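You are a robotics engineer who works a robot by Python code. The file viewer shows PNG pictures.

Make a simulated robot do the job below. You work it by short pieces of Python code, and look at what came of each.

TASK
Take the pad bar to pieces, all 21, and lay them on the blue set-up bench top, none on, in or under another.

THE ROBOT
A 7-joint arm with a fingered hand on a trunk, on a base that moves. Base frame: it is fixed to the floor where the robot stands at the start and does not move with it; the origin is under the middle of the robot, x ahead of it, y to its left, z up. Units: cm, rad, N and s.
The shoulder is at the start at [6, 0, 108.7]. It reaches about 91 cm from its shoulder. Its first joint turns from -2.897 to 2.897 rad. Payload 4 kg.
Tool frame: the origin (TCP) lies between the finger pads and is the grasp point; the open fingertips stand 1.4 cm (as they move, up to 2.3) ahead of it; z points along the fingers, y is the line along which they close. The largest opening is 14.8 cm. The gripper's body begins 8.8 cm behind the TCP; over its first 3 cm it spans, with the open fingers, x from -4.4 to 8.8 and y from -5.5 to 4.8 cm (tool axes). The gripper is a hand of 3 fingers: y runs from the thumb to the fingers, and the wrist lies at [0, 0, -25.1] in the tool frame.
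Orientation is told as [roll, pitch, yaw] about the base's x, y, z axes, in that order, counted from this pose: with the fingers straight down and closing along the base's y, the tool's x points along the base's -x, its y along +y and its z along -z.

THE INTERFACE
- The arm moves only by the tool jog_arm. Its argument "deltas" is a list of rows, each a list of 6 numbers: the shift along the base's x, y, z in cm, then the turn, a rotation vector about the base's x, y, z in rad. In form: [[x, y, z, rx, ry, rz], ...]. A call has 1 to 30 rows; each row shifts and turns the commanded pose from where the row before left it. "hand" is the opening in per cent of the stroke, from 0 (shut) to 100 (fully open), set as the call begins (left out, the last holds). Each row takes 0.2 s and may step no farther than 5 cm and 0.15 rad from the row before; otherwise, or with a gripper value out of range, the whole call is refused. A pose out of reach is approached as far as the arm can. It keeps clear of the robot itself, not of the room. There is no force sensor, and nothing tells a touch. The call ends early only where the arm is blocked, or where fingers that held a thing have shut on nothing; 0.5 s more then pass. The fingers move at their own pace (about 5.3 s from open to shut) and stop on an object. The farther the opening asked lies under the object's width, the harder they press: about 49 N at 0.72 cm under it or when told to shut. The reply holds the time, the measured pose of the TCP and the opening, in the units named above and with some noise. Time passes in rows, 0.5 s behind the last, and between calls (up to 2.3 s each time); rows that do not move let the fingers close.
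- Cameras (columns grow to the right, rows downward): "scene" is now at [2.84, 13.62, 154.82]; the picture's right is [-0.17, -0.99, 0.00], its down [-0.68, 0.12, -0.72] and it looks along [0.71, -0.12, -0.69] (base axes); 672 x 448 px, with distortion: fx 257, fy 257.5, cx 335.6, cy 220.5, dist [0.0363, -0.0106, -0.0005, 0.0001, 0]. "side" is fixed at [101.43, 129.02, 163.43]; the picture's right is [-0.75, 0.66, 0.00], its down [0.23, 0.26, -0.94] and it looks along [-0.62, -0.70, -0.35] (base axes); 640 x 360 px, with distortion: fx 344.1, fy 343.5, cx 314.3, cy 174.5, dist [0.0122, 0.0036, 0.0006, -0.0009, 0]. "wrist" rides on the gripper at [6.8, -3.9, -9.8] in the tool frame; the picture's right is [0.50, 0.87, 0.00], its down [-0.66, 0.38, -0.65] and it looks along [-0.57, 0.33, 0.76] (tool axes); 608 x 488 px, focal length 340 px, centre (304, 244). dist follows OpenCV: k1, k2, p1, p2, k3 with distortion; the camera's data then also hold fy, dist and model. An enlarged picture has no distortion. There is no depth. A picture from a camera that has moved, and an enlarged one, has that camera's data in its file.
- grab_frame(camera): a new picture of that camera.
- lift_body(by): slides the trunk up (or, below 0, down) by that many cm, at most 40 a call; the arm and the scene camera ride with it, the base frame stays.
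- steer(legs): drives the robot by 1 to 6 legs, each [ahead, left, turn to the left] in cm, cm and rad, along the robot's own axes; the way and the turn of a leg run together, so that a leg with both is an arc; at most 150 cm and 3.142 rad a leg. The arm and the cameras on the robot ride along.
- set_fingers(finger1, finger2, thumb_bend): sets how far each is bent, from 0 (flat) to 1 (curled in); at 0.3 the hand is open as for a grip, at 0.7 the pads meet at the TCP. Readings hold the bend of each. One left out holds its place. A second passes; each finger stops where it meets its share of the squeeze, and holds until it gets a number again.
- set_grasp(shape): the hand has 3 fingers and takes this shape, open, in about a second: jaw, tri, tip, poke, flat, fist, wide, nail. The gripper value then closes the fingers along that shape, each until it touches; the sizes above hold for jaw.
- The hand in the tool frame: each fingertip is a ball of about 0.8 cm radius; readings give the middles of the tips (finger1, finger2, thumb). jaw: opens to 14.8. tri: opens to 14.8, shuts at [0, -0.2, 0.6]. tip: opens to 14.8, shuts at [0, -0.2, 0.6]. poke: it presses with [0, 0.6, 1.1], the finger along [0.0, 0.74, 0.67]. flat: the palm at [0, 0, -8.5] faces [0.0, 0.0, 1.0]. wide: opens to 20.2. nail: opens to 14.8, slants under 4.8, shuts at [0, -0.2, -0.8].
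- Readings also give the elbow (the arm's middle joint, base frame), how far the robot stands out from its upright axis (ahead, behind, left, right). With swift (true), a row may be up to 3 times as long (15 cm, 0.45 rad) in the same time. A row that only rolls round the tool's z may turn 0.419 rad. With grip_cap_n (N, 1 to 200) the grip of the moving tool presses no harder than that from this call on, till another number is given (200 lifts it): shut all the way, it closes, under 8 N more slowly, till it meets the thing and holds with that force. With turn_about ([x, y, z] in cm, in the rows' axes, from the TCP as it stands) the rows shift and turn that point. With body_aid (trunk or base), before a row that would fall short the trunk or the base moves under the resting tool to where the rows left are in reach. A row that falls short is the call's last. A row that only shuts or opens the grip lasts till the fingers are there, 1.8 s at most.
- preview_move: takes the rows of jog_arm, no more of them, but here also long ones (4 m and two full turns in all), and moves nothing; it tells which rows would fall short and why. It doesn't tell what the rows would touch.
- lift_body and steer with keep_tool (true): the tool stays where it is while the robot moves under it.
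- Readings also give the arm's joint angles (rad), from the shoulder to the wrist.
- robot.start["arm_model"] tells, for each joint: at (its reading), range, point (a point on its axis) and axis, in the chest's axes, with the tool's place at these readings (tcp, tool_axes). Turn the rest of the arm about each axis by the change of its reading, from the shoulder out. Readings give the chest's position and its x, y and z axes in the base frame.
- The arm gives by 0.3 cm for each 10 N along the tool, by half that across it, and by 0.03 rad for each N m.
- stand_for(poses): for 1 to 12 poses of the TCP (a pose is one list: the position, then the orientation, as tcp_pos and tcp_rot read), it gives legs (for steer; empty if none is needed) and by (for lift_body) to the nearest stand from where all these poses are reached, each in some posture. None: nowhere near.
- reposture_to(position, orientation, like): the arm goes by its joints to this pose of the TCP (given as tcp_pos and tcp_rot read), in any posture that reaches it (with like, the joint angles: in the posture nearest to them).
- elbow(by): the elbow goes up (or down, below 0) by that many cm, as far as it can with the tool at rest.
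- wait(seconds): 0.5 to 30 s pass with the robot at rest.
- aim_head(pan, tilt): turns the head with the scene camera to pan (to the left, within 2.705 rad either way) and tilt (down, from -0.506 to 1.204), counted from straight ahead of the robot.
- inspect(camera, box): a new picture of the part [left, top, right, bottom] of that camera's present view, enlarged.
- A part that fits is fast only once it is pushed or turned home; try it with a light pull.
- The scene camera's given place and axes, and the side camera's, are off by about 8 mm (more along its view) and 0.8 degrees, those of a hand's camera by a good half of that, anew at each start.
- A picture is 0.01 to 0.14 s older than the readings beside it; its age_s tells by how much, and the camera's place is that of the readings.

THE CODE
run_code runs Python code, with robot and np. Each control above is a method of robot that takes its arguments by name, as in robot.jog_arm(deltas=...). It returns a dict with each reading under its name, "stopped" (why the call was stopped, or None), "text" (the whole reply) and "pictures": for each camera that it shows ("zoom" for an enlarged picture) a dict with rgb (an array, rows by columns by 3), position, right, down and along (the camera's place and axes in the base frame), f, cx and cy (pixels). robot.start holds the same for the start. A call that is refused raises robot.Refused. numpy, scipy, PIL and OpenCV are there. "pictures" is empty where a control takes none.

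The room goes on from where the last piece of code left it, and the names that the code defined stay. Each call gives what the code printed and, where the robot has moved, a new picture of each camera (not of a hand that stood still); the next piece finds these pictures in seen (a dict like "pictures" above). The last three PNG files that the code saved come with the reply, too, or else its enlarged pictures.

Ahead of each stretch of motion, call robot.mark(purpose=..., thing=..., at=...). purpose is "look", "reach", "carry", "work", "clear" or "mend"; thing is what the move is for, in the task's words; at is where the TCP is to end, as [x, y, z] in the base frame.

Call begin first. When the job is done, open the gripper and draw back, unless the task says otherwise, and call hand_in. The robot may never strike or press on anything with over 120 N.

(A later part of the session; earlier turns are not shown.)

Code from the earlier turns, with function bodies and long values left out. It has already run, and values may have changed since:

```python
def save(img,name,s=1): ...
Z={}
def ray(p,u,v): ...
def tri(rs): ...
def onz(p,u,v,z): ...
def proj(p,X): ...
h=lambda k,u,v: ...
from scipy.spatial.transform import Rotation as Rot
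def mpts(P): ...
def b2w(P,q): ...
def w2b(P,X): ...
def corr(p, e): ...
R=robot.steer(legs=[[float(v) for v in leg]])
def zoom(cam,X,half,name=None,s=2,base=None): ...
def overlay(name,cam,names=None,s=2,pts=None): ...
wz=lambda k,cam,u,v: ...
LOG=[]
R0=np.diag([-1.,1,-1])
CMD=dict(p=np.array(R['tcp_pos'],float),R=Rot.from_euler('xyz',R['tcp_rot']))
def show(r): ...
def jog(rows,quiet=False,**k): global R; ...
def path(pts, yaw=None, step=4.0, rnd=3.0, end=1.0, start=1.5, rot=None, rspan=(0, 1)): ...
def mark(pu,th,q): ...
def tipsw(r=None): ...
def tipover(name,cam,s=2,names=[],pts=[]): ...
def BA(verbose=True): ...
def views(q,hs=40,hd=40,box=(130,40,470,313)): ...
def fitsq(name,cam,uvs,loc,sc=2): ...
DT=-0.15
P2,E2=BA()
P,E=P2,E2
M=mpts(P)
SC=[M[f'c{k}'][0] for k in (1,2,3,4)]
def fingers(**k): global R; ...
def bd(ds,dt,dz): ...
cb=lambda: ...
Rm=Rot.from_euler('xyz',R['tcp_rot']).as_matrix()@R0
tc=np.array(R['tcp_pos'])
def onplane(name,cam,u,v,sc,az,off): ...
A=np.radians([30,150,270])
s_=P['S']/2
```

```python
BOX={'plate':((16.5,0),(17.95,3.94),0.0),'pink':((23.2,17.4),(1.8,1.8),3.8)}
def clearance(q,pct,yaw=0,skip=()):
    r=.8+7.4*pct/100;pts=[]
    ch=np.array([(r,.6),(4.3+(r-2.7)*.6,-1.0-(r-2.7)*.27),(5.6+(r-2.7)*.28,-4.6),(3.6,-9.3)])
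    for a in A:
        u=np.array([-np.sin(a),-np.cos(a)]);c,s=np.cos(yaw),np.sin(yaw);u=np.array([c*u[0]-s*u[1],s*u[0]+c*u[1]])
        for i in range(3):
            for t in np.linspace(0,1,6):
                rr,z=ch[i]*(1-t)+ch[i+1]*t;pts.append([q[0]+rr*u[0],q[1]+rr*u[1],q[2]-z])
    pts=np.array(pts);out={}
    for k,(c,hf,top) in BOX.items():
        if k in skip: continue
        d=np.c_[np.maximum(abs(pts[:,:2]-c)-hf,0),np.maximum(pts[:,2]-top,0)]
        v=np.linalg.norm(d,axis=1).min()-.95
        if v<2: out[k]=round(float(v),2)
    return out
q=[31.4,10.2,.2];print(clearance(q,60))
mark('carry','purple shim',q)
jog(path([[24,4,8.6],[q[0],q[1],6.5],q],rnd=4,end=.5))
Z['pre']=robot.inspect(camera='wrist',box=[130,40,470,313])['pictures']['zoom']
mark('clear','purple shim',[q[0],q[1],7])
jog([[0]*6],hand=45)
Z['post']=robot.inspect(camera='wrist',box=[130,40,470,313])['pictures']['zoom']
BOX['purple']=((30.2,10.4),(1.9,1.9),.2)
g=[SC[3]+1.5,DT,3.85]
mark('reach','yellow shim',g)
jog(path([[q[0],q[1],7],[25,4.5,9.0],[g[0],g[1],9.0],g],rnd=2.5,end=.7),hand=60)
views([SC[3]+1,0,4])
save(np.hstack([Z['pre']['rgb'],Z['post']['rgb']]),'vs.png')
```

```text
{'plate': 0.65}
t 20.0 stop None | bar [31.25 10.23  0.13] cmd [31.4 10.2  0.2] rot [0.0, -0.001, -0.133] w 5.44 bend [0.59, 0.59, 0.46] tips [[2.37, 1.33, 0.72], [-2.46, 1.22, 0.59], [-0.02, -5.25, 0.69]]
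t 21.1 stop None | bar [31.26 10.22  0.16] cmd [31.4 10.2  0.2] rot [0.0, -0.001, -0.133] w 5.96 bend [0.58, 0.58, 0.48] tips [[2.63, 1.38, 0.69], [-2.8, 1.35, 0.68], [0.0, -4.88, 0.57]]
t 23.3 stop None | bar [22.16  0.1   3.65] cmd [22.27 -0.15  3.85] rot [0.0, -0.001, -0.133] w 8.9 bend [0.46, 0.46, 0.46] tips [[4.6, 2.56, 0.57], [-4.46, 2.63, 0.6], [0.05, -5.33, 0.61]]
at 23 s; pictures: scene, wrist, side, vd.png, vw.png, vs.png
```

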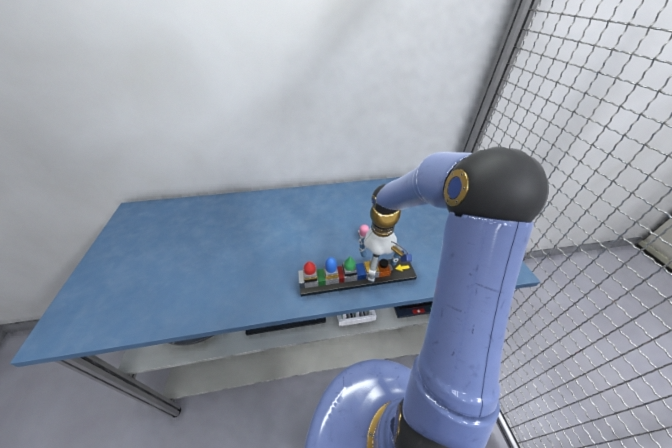

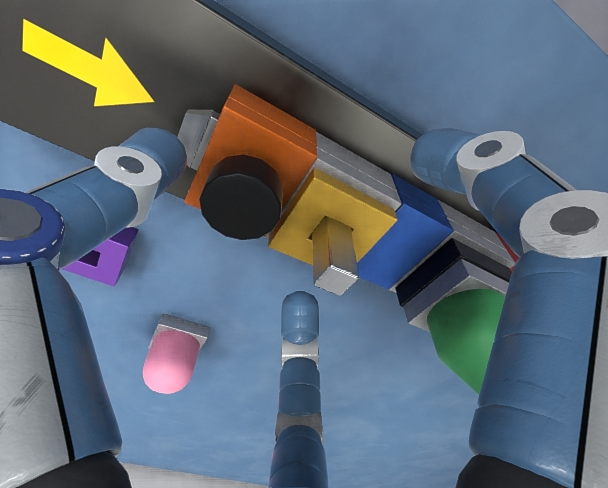

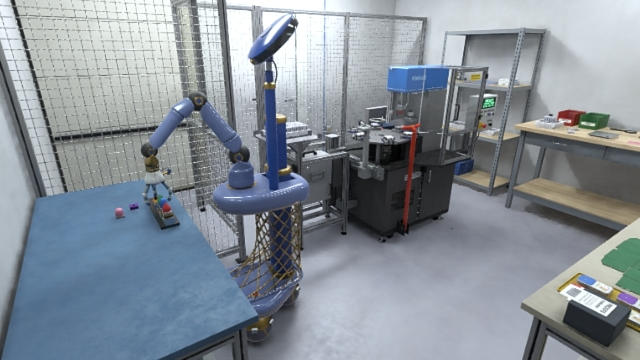

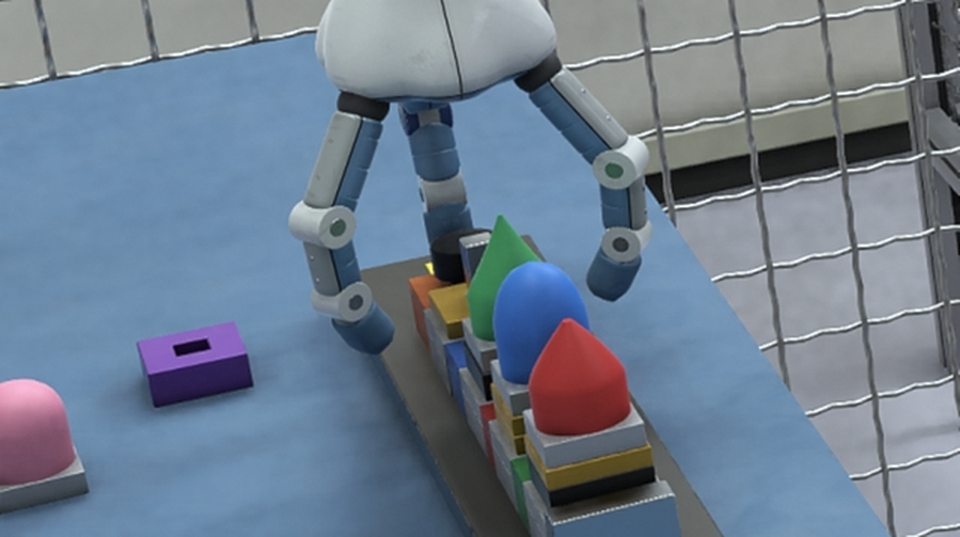

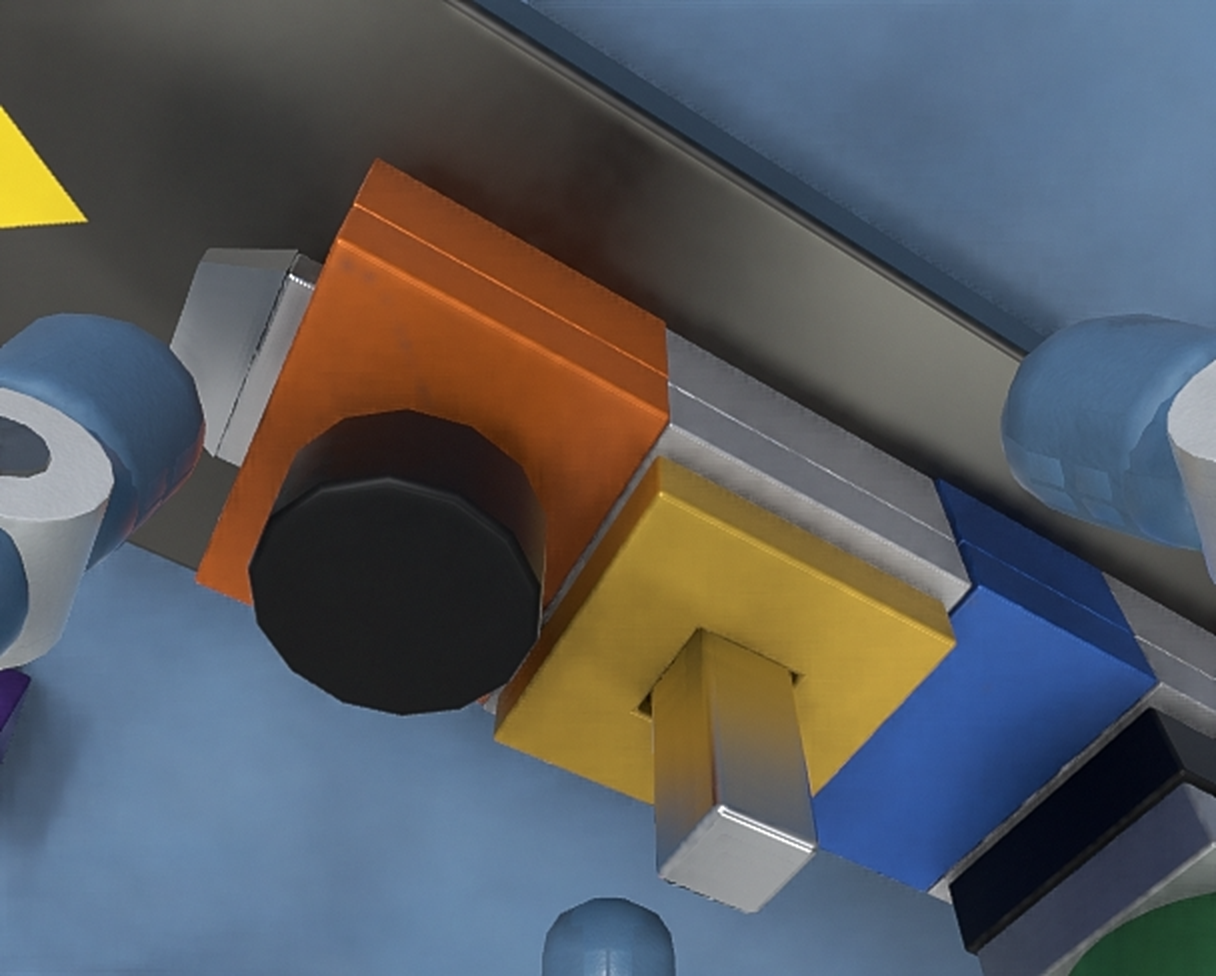

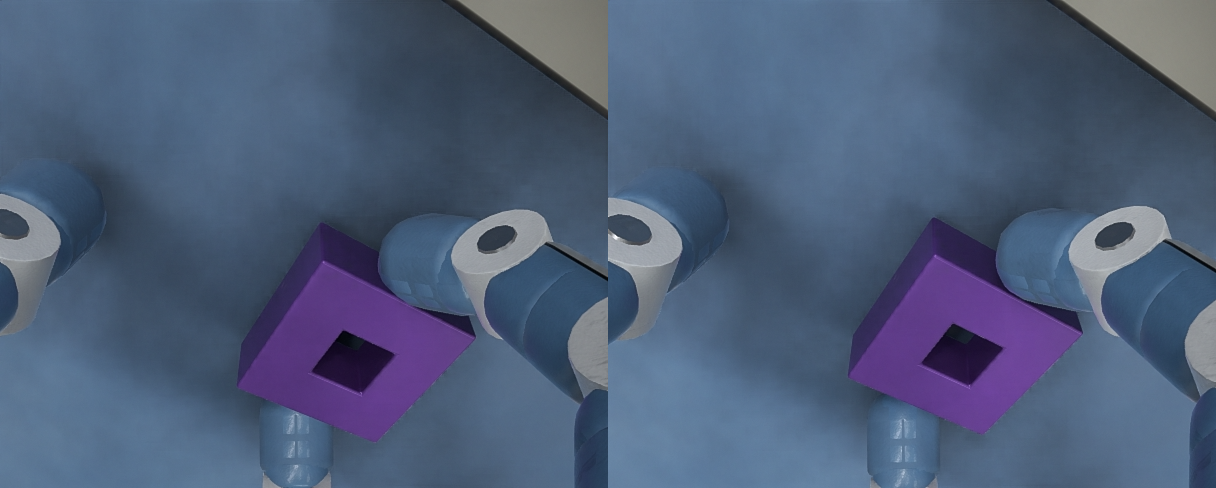

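```python
print(fitsq('post','wrist',[(300,255),(474,331),(378,434),(240,376),(325,217)],[(s_,-s_,1.6),(-s_,-s_,1.6),(-s_,s_,1.6),(s_,s_,1.6),(s_,-s_,0)],sc=1))
print(fitsq('vw','wrist',[(659,492),(956,644),(494,739),(659,455)],[(s_,-s_,.8),(-s_,-s_,.8),(s_,s_,.8),(s_,-s_,0)]))
jog([bd(.05,-.08,.2)])
fingers(finger1=.6,finger2=.6)
mark('work','yellow shim',cb()+[-.2,0,4.5])
jog([bd(-.15,0,.4),bd(-.05,0,.6),bd(0,0,.8)])
views([SC[3]+1,0,5])
```

```text
(array([30.21, 10.4 , -1.67,  0.04]), np.float64(6.274815726893858))
(array([20.73,  0.07,  2.5 ,  0.  ]), np.float64(0.882965389101313))
t 23.7 stop None | bar [22.3  -0.13  3.99] cmd [22.32 -0.23  4.05] rot [0.0, -0.002, -0.133] w 8.9 bend [0.46, 0.46, 0.46] tips [[4.6, 2.56, 0.57], [-4.46, 2.63, 0.6], [0.05, -5.33, 0.61]]
t 25.0 stop None | bar [22.25 -0.09  4.  ] cmd [22.32 -0.23  4.05] rot [0.0, -0.001, -0.133] w 5.59 bend [0.59, 0.59, 0.46] tips [[2.56, 1.29, 0.57], [-2.51, 1.4, 0.67], [0.05, -5.33, 0.61]]
t 26.1 stop None | bar [22.17 -0.06  5.88] cmd [22.12 -0.23  5.85] rot [0.0, -0.001, -0.133] w 5.36 bend [0.61, 0.61, 0.46] tips [[2.19, 1.15, 0.56], [-2.14, 1.24, 0.65], [0.05, -5.33, 0.61]]
at 26 s; pictures: scene, wrist, side, vs.png, vd.png, vw.png
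```

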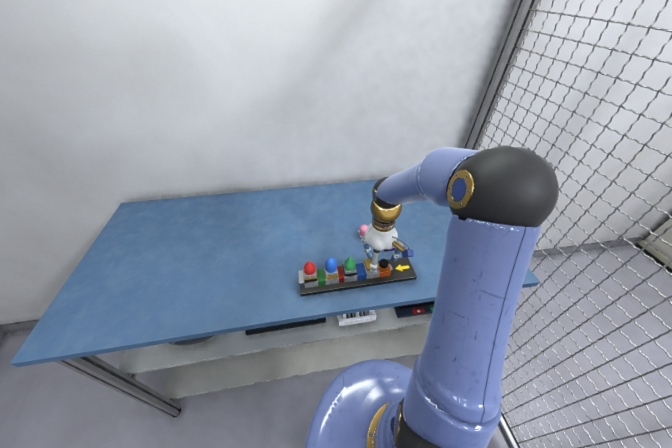

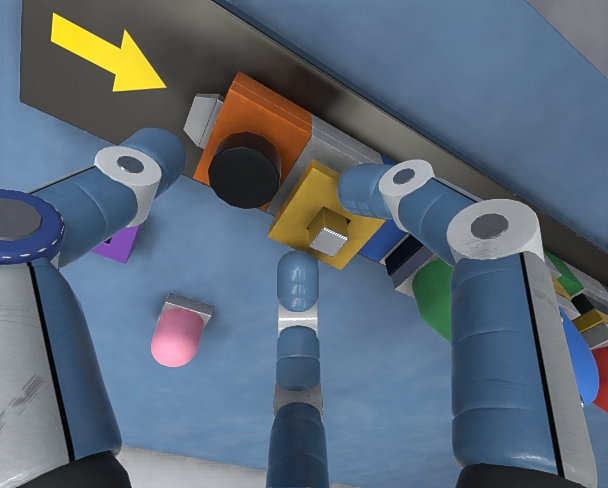

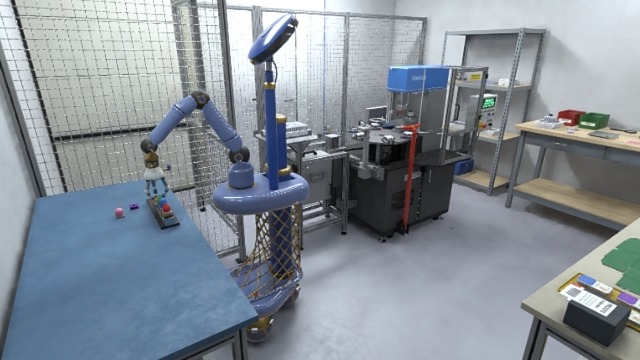

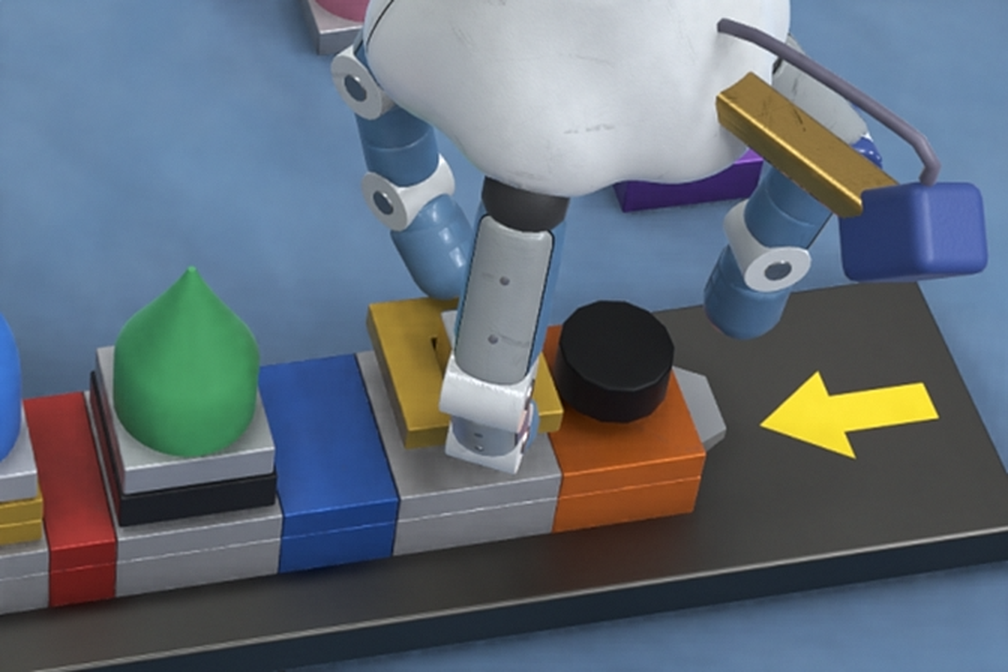

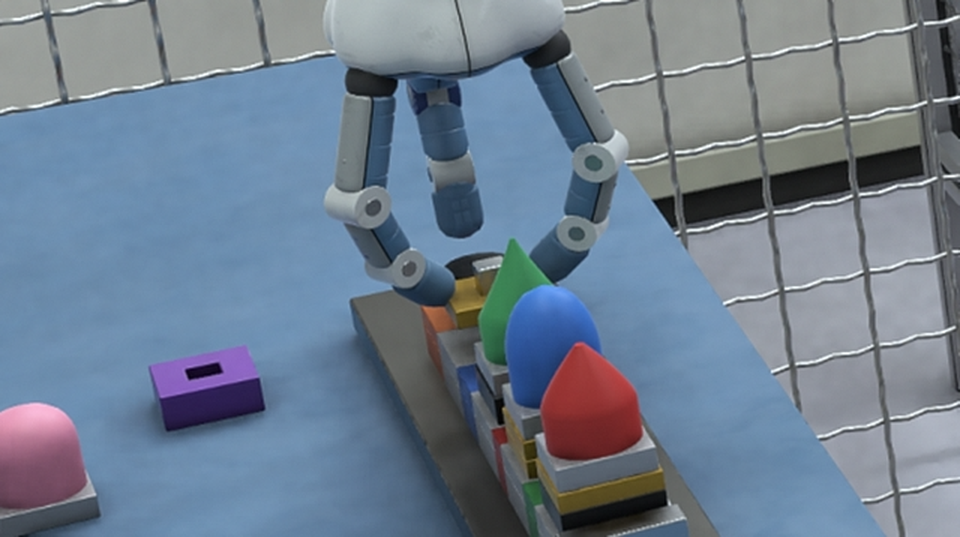

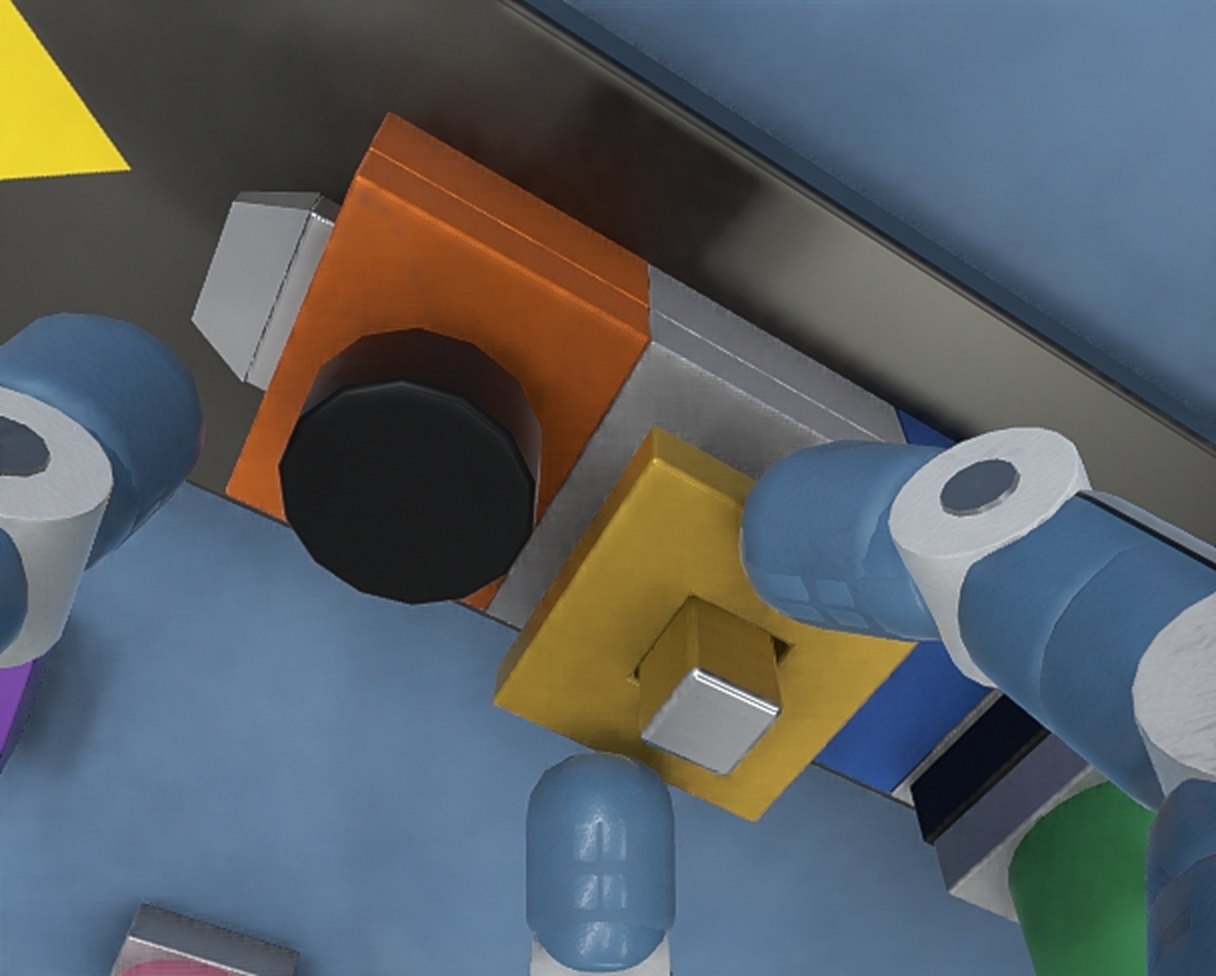

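```python
print(fitsq('vw','wrist',[(656,460),(754,822),(494,702),(655,426)],[(s_,-s_,.8),(-s_,s_,.8),(s_,s_,.8),(s_,-s_,0)]),w2b(P,tipsw()))
old=Z['vw']['rgb']
r_=robot.inspect(camera='wrist',box=[130,40,470,313]);print(r_['text'],r_.keys())
new=r_['pictures']['zoom']['rgb']
save(np.hstack([old,new]),'cmp.png')
zoom('side',b2w(P,[SC[3],1,5]),18,'vd',s=2);tipover('vd','side')
```

```text
(array([20.83, -0.01,  3.85, -0.01]), np.float64(2.219355997412667)) [[21.01 -2.25  5.32]
 [20.94  2.08  5.23]
 [27.5  -0.13  5.27]]
1.79 times; it has an f, cx and cy of its own dict_keys(['stopped', 'text', '1.79 times; it has an f, cx and cy of its own', 'pictures'])
at 26 s; pictures: cmp.png, vd.png
```

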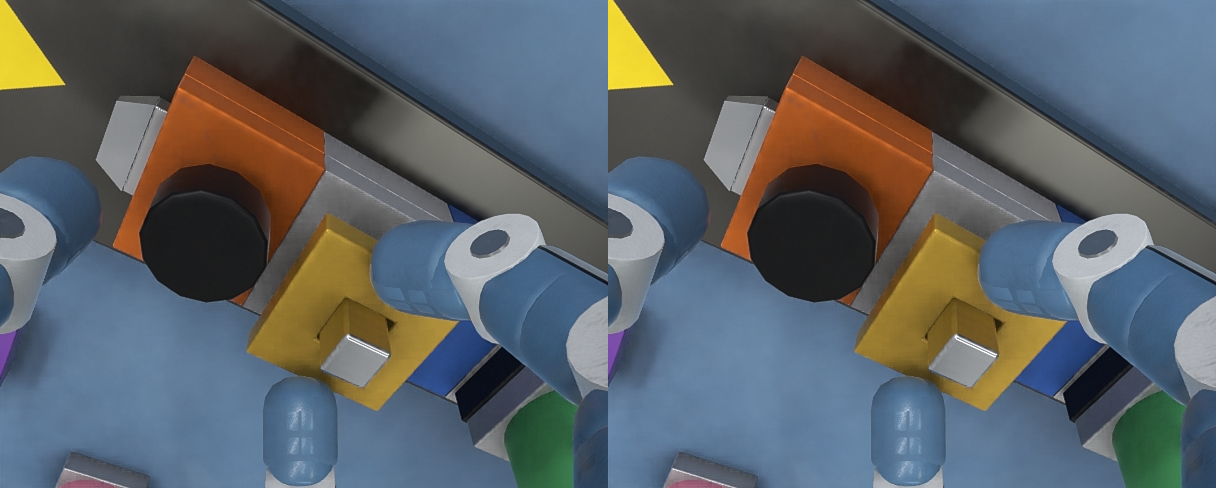

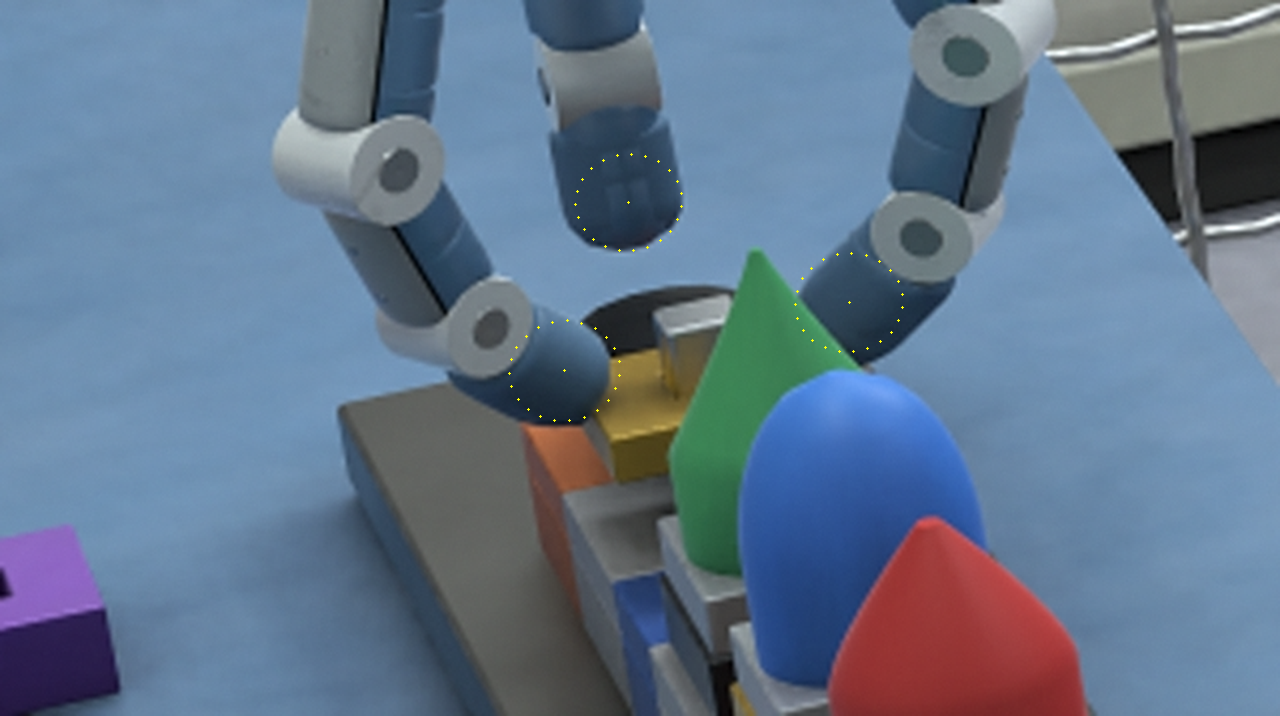

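```python
mark('mend','yellow shim',[SC[3]+1.45,0,3.72])
jog([bd(0,0,-.8),bd(0,0,-.6)],grip_cap_n=10)
fingers(finger1=.55,finger2=.55)
cur=w2b(P,R['tcp_pos'])
jog([bd(SC[3]+1.45-cur[0],-cur[1],3.72-cur[2])])
fingers(finger1=.595,finger2=.595)
views([SC[3]+1,0,4],hd=20)
```

```text
t 26.9 stop None | bar [22.2  -0.17  4.32] cmd [22.12 -0.23  4.45] rot [0.0, -0.001, -0.133] w 5.56 bend [0.6, 0.6, 0.46] tips [[2.34, 1.39, 0.57], [-2.34, 1.35, 0.65], [0.05, -5.33, 0.61]]
t 27.7 stop None | bar [22.21 -0.18  4.33] cmd [22.12 -0.23  4.45] rot [0.0, -0.001, -0.133] w 6.23 bend [0.55, 0.55, 0.46] tips [[2.98, 1.83, 0.62], [-3.0, 1.84, 0.65], [0.05, -5.33, 0.61]]
t 28.3 stop None | bar [22.18  0.05  3.9 ] cmd [22.14 -0.05  3.84] rot [0.0, -0.001, -0.133] w 6.23 bend [0.55, 0.55, 0.46] tips [[3.08, 1.85, 0.6], [-3.03, 1.81, 0.57], [0.05, -5.33, 0.61]]
t 29.5 stop None | bar [22.06  0.12  3.81] cmd [22.14 -0.05  3.84] rot [0.0, -0.001, -0.133] w 5.65 bend [0.59, 0.59, 0.46] tips [[2.49, 1.39, 0.61], [-2.55, 1.28, 0.58], [0.05, -5.33, 0.61]]
at 29 s; pictures: scene, wrist, side, vs.png, vd.png, vw.png
```

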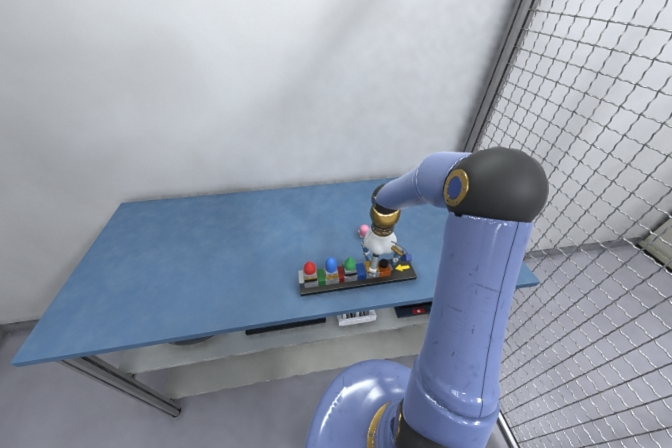

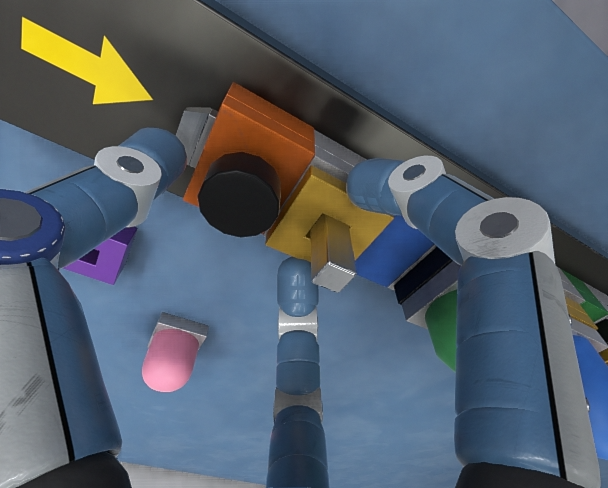

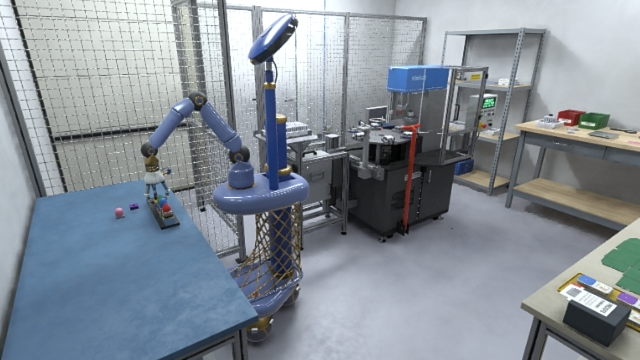

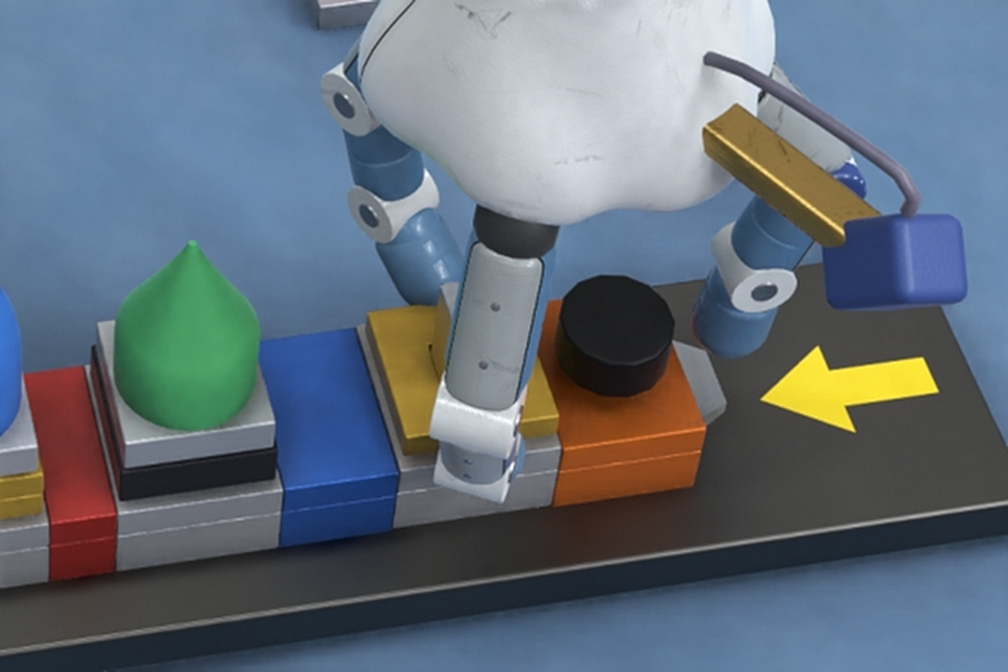

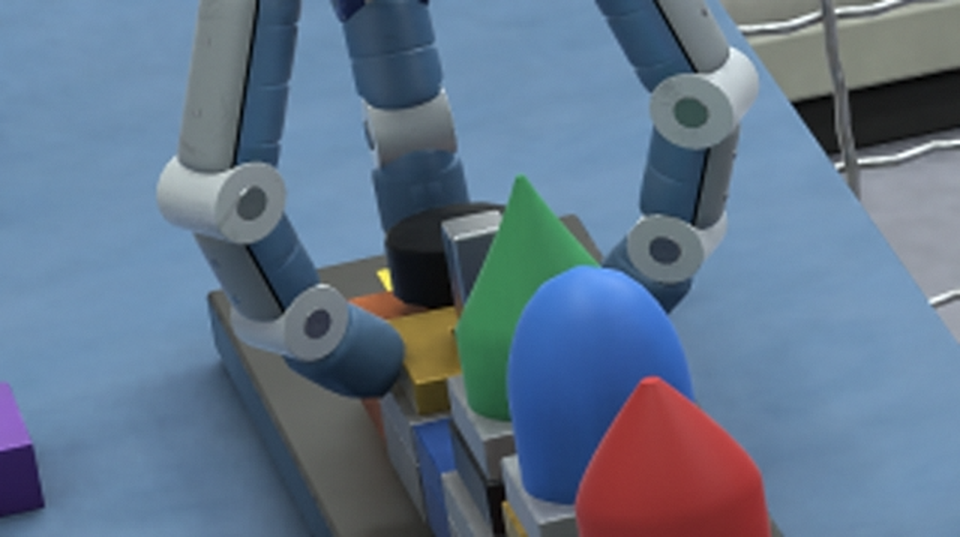

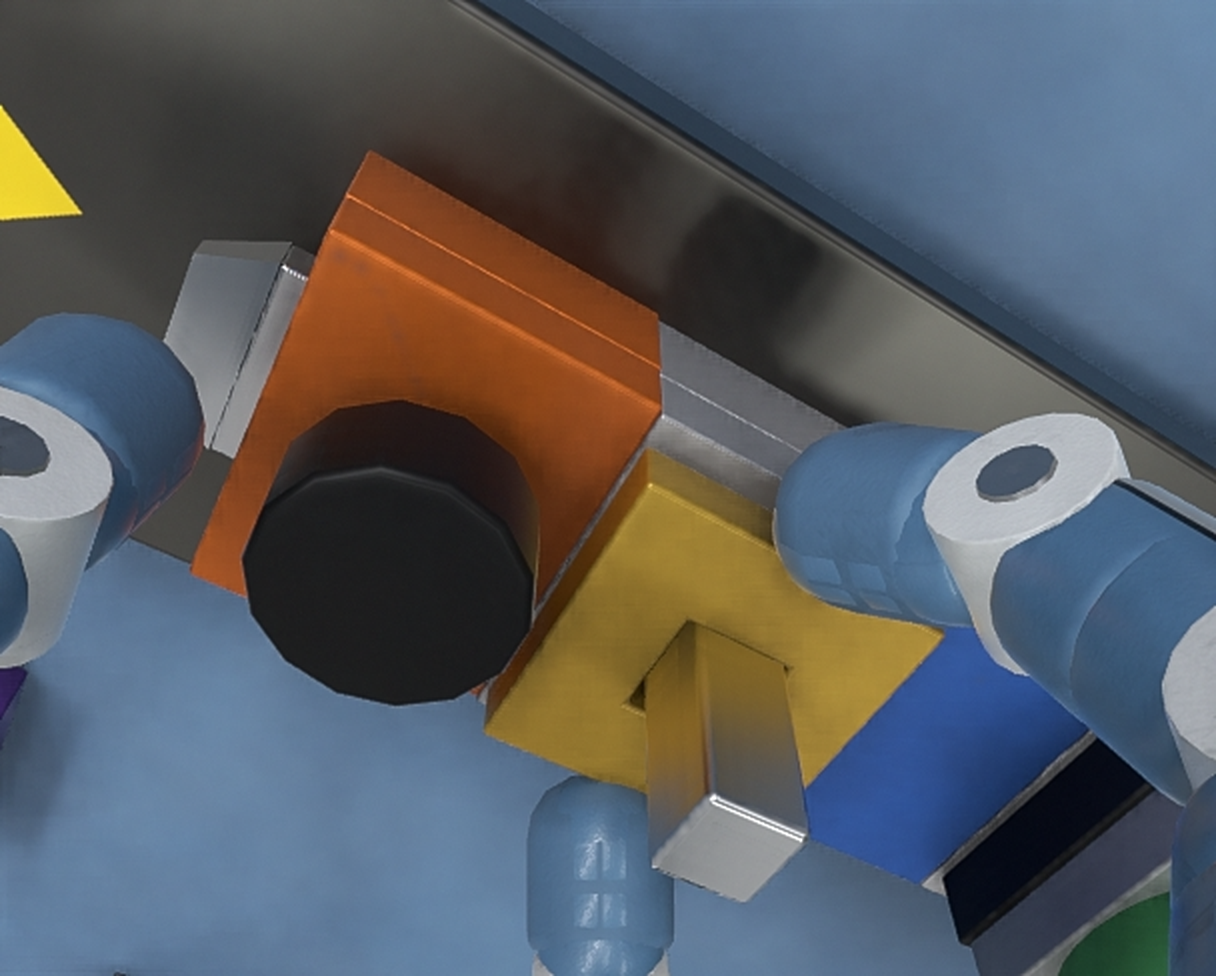

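```python
mark('work','yellow shim',cb()+[-.15,-.08,4.4])
jog([bd(-.12,-.05,.4),bd(-.03,-.03,.7),bd(0,0,1.0),bd(0,0,1.1),bd(0,0,1.2)])
views([SC[3]+1,0,7],hd=25)
```

```text
t 30.9 stop None | bar [21.98 -0.12  8.28] cmd [21.99 -0.13  8.24] rot [0.0, -0.002, -0.133] w 5.65 bend [0.59, 0.59, 0.46] tips [[2.49, 1.39, 0.61], [-2.52, 1.43, 0.59], [0.05, -5.33, 0.61]]
at 31 s; pictures: scene, wrist, side, vs.png, vd.png, vw.png
```

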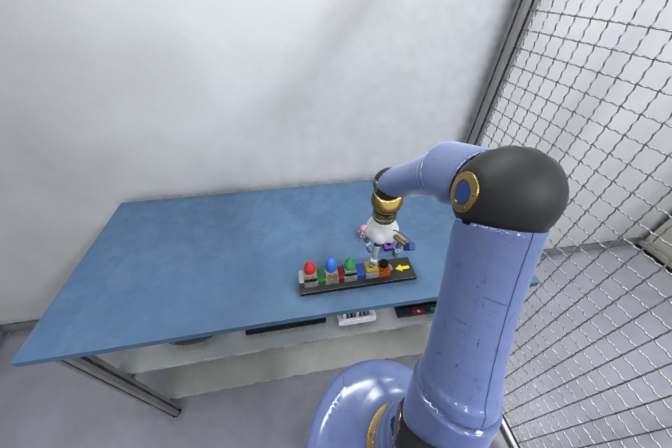

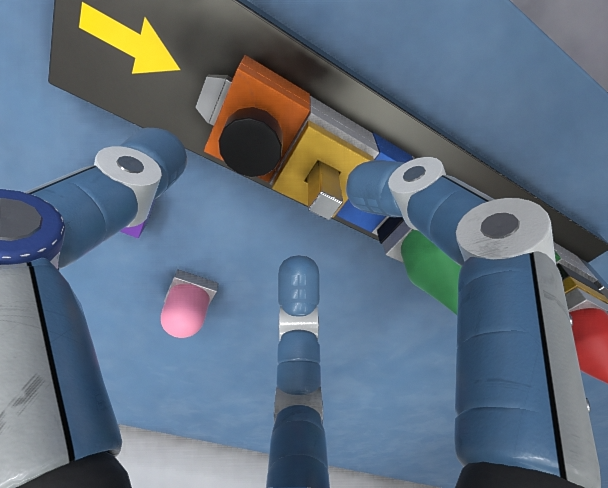

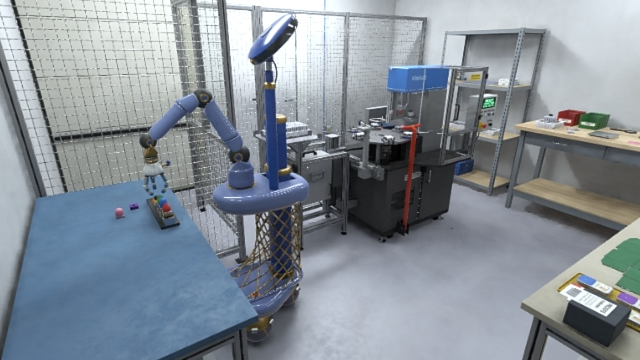

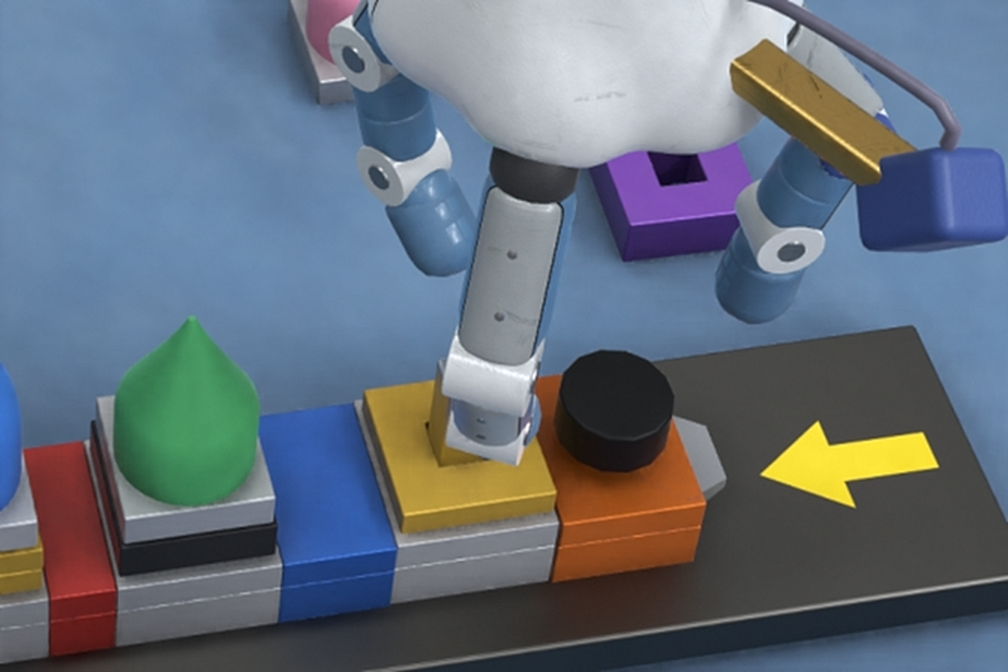

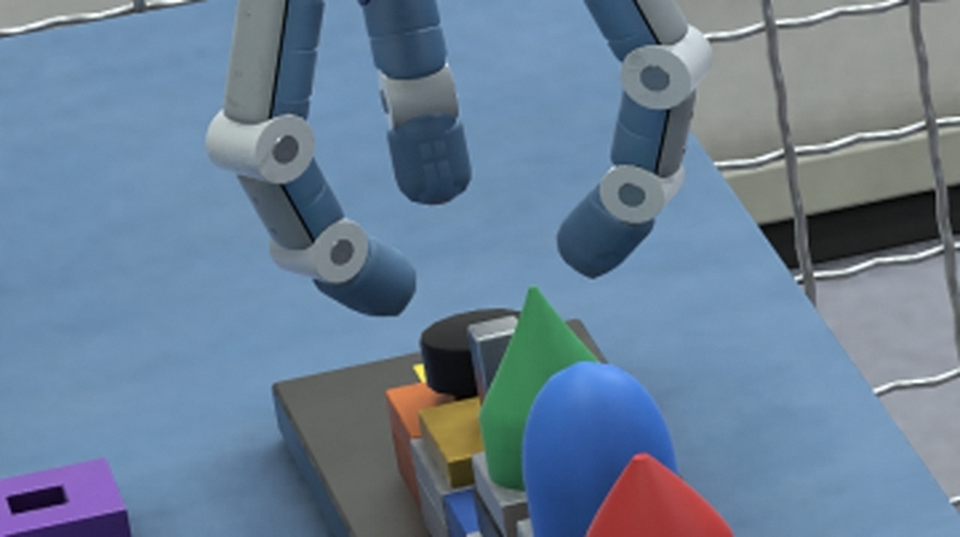

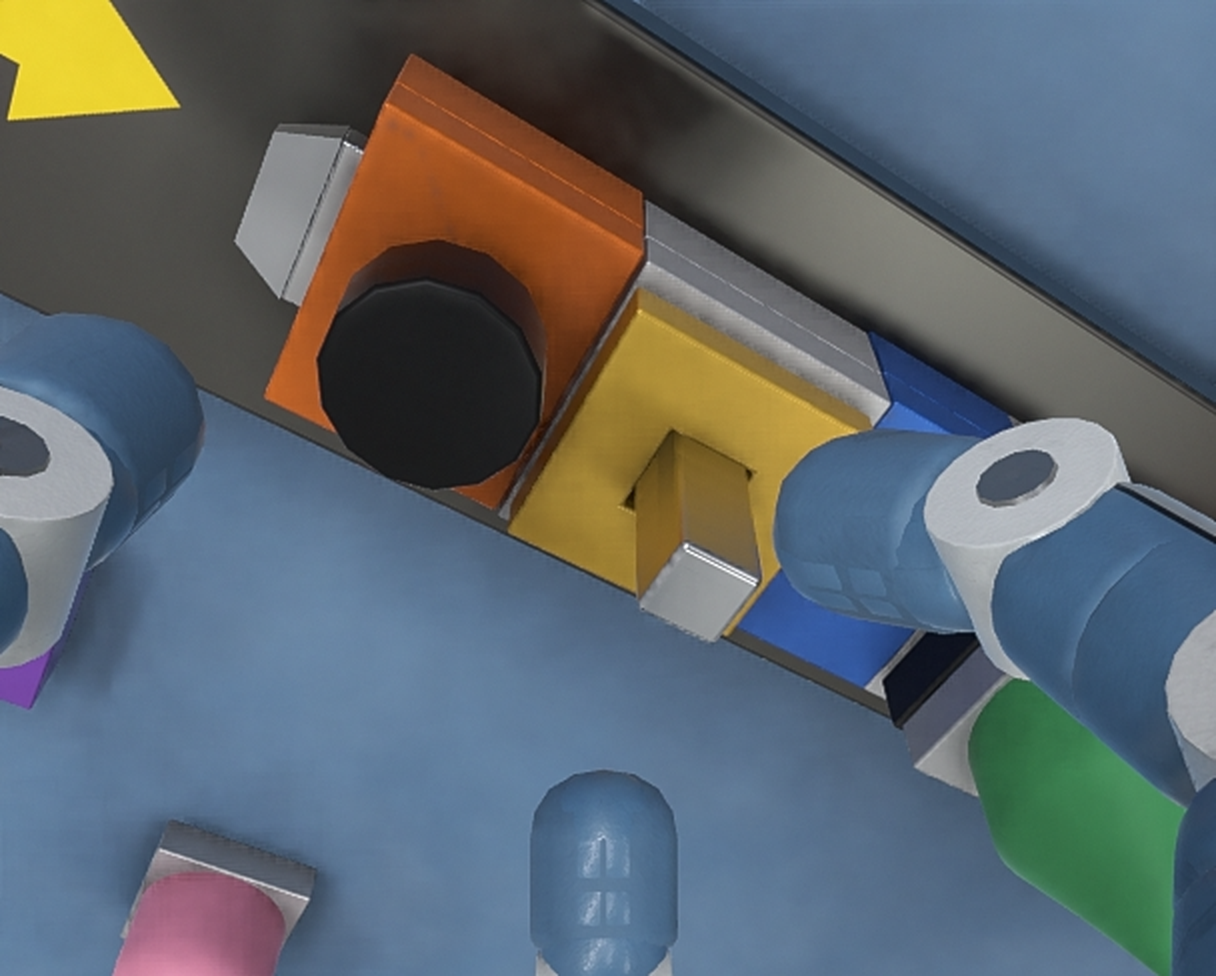

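```python
mark('mend','yellow shim',[SC[3]+1.4,0,3.7])
fingers(finger1=.555,finger2=.555)
jog(path([[SC[3]+1.42,-.17,3.72]],end=.6))
fingers(finger1=.615,finger2=.615)
mark('work','yellow shim',cb()+[-.15,0,4.5])
jog([bd(-.12,0,.4),bd(-.03,0,.6)])
views([SC[3]+1,0,4],hd=20)
```

```text
t 31.8 stop None | bar [21.99 -0.12  8.25] cmd [21.99 -0.13  8.24] rot [0.0, -0.001, -0.133] w 6.19 bend [0.55, 0.55, 0.46] tips [[3.12, 1.68, 0.59], [-3.08, 1.74, 0.64], [0.05, -5.33, 0.61]]
t 32.8 stop None | bar [22.29 -0.04  3.54] cmd [22.19 -0.17  3.72] rot [0.0, -0.001, -0.133] w 6.19 bend [0.55, 0.55, 0.46] tips [[3.12, 1.68, 0.59], [-3.08, 1.74, 0.64], [0.05, -5.33, 0.61]]
t 34.1 stop None | bar [22.25 -0.01  3.58] cmd [22.19 -0.17  3.72] rot [0.0, -0.001, -0.133] w 5.64 bend [0.59, 0.59, 0.46] tips [[2.55, 1.36, 0.69], [-2.49, 1.27, 0.7], [0.05, -5.33, 0.61]]
t 34.9 stop None | bar [22.07 -0.11  4.58] cmd [22.04 -0.17  4.72] rot [-0.001, 0.0, -0.135] w 5.64 bend [0.59, 0.59, 0.46] tips [[2.55, 1.36, 0.69], [-2.49, 1.41, 0.71], [0.05, -5.33, 0.61]]
at 35 s; pictures: scene, wrist, side, vs.png, vd.png, vw.png
```

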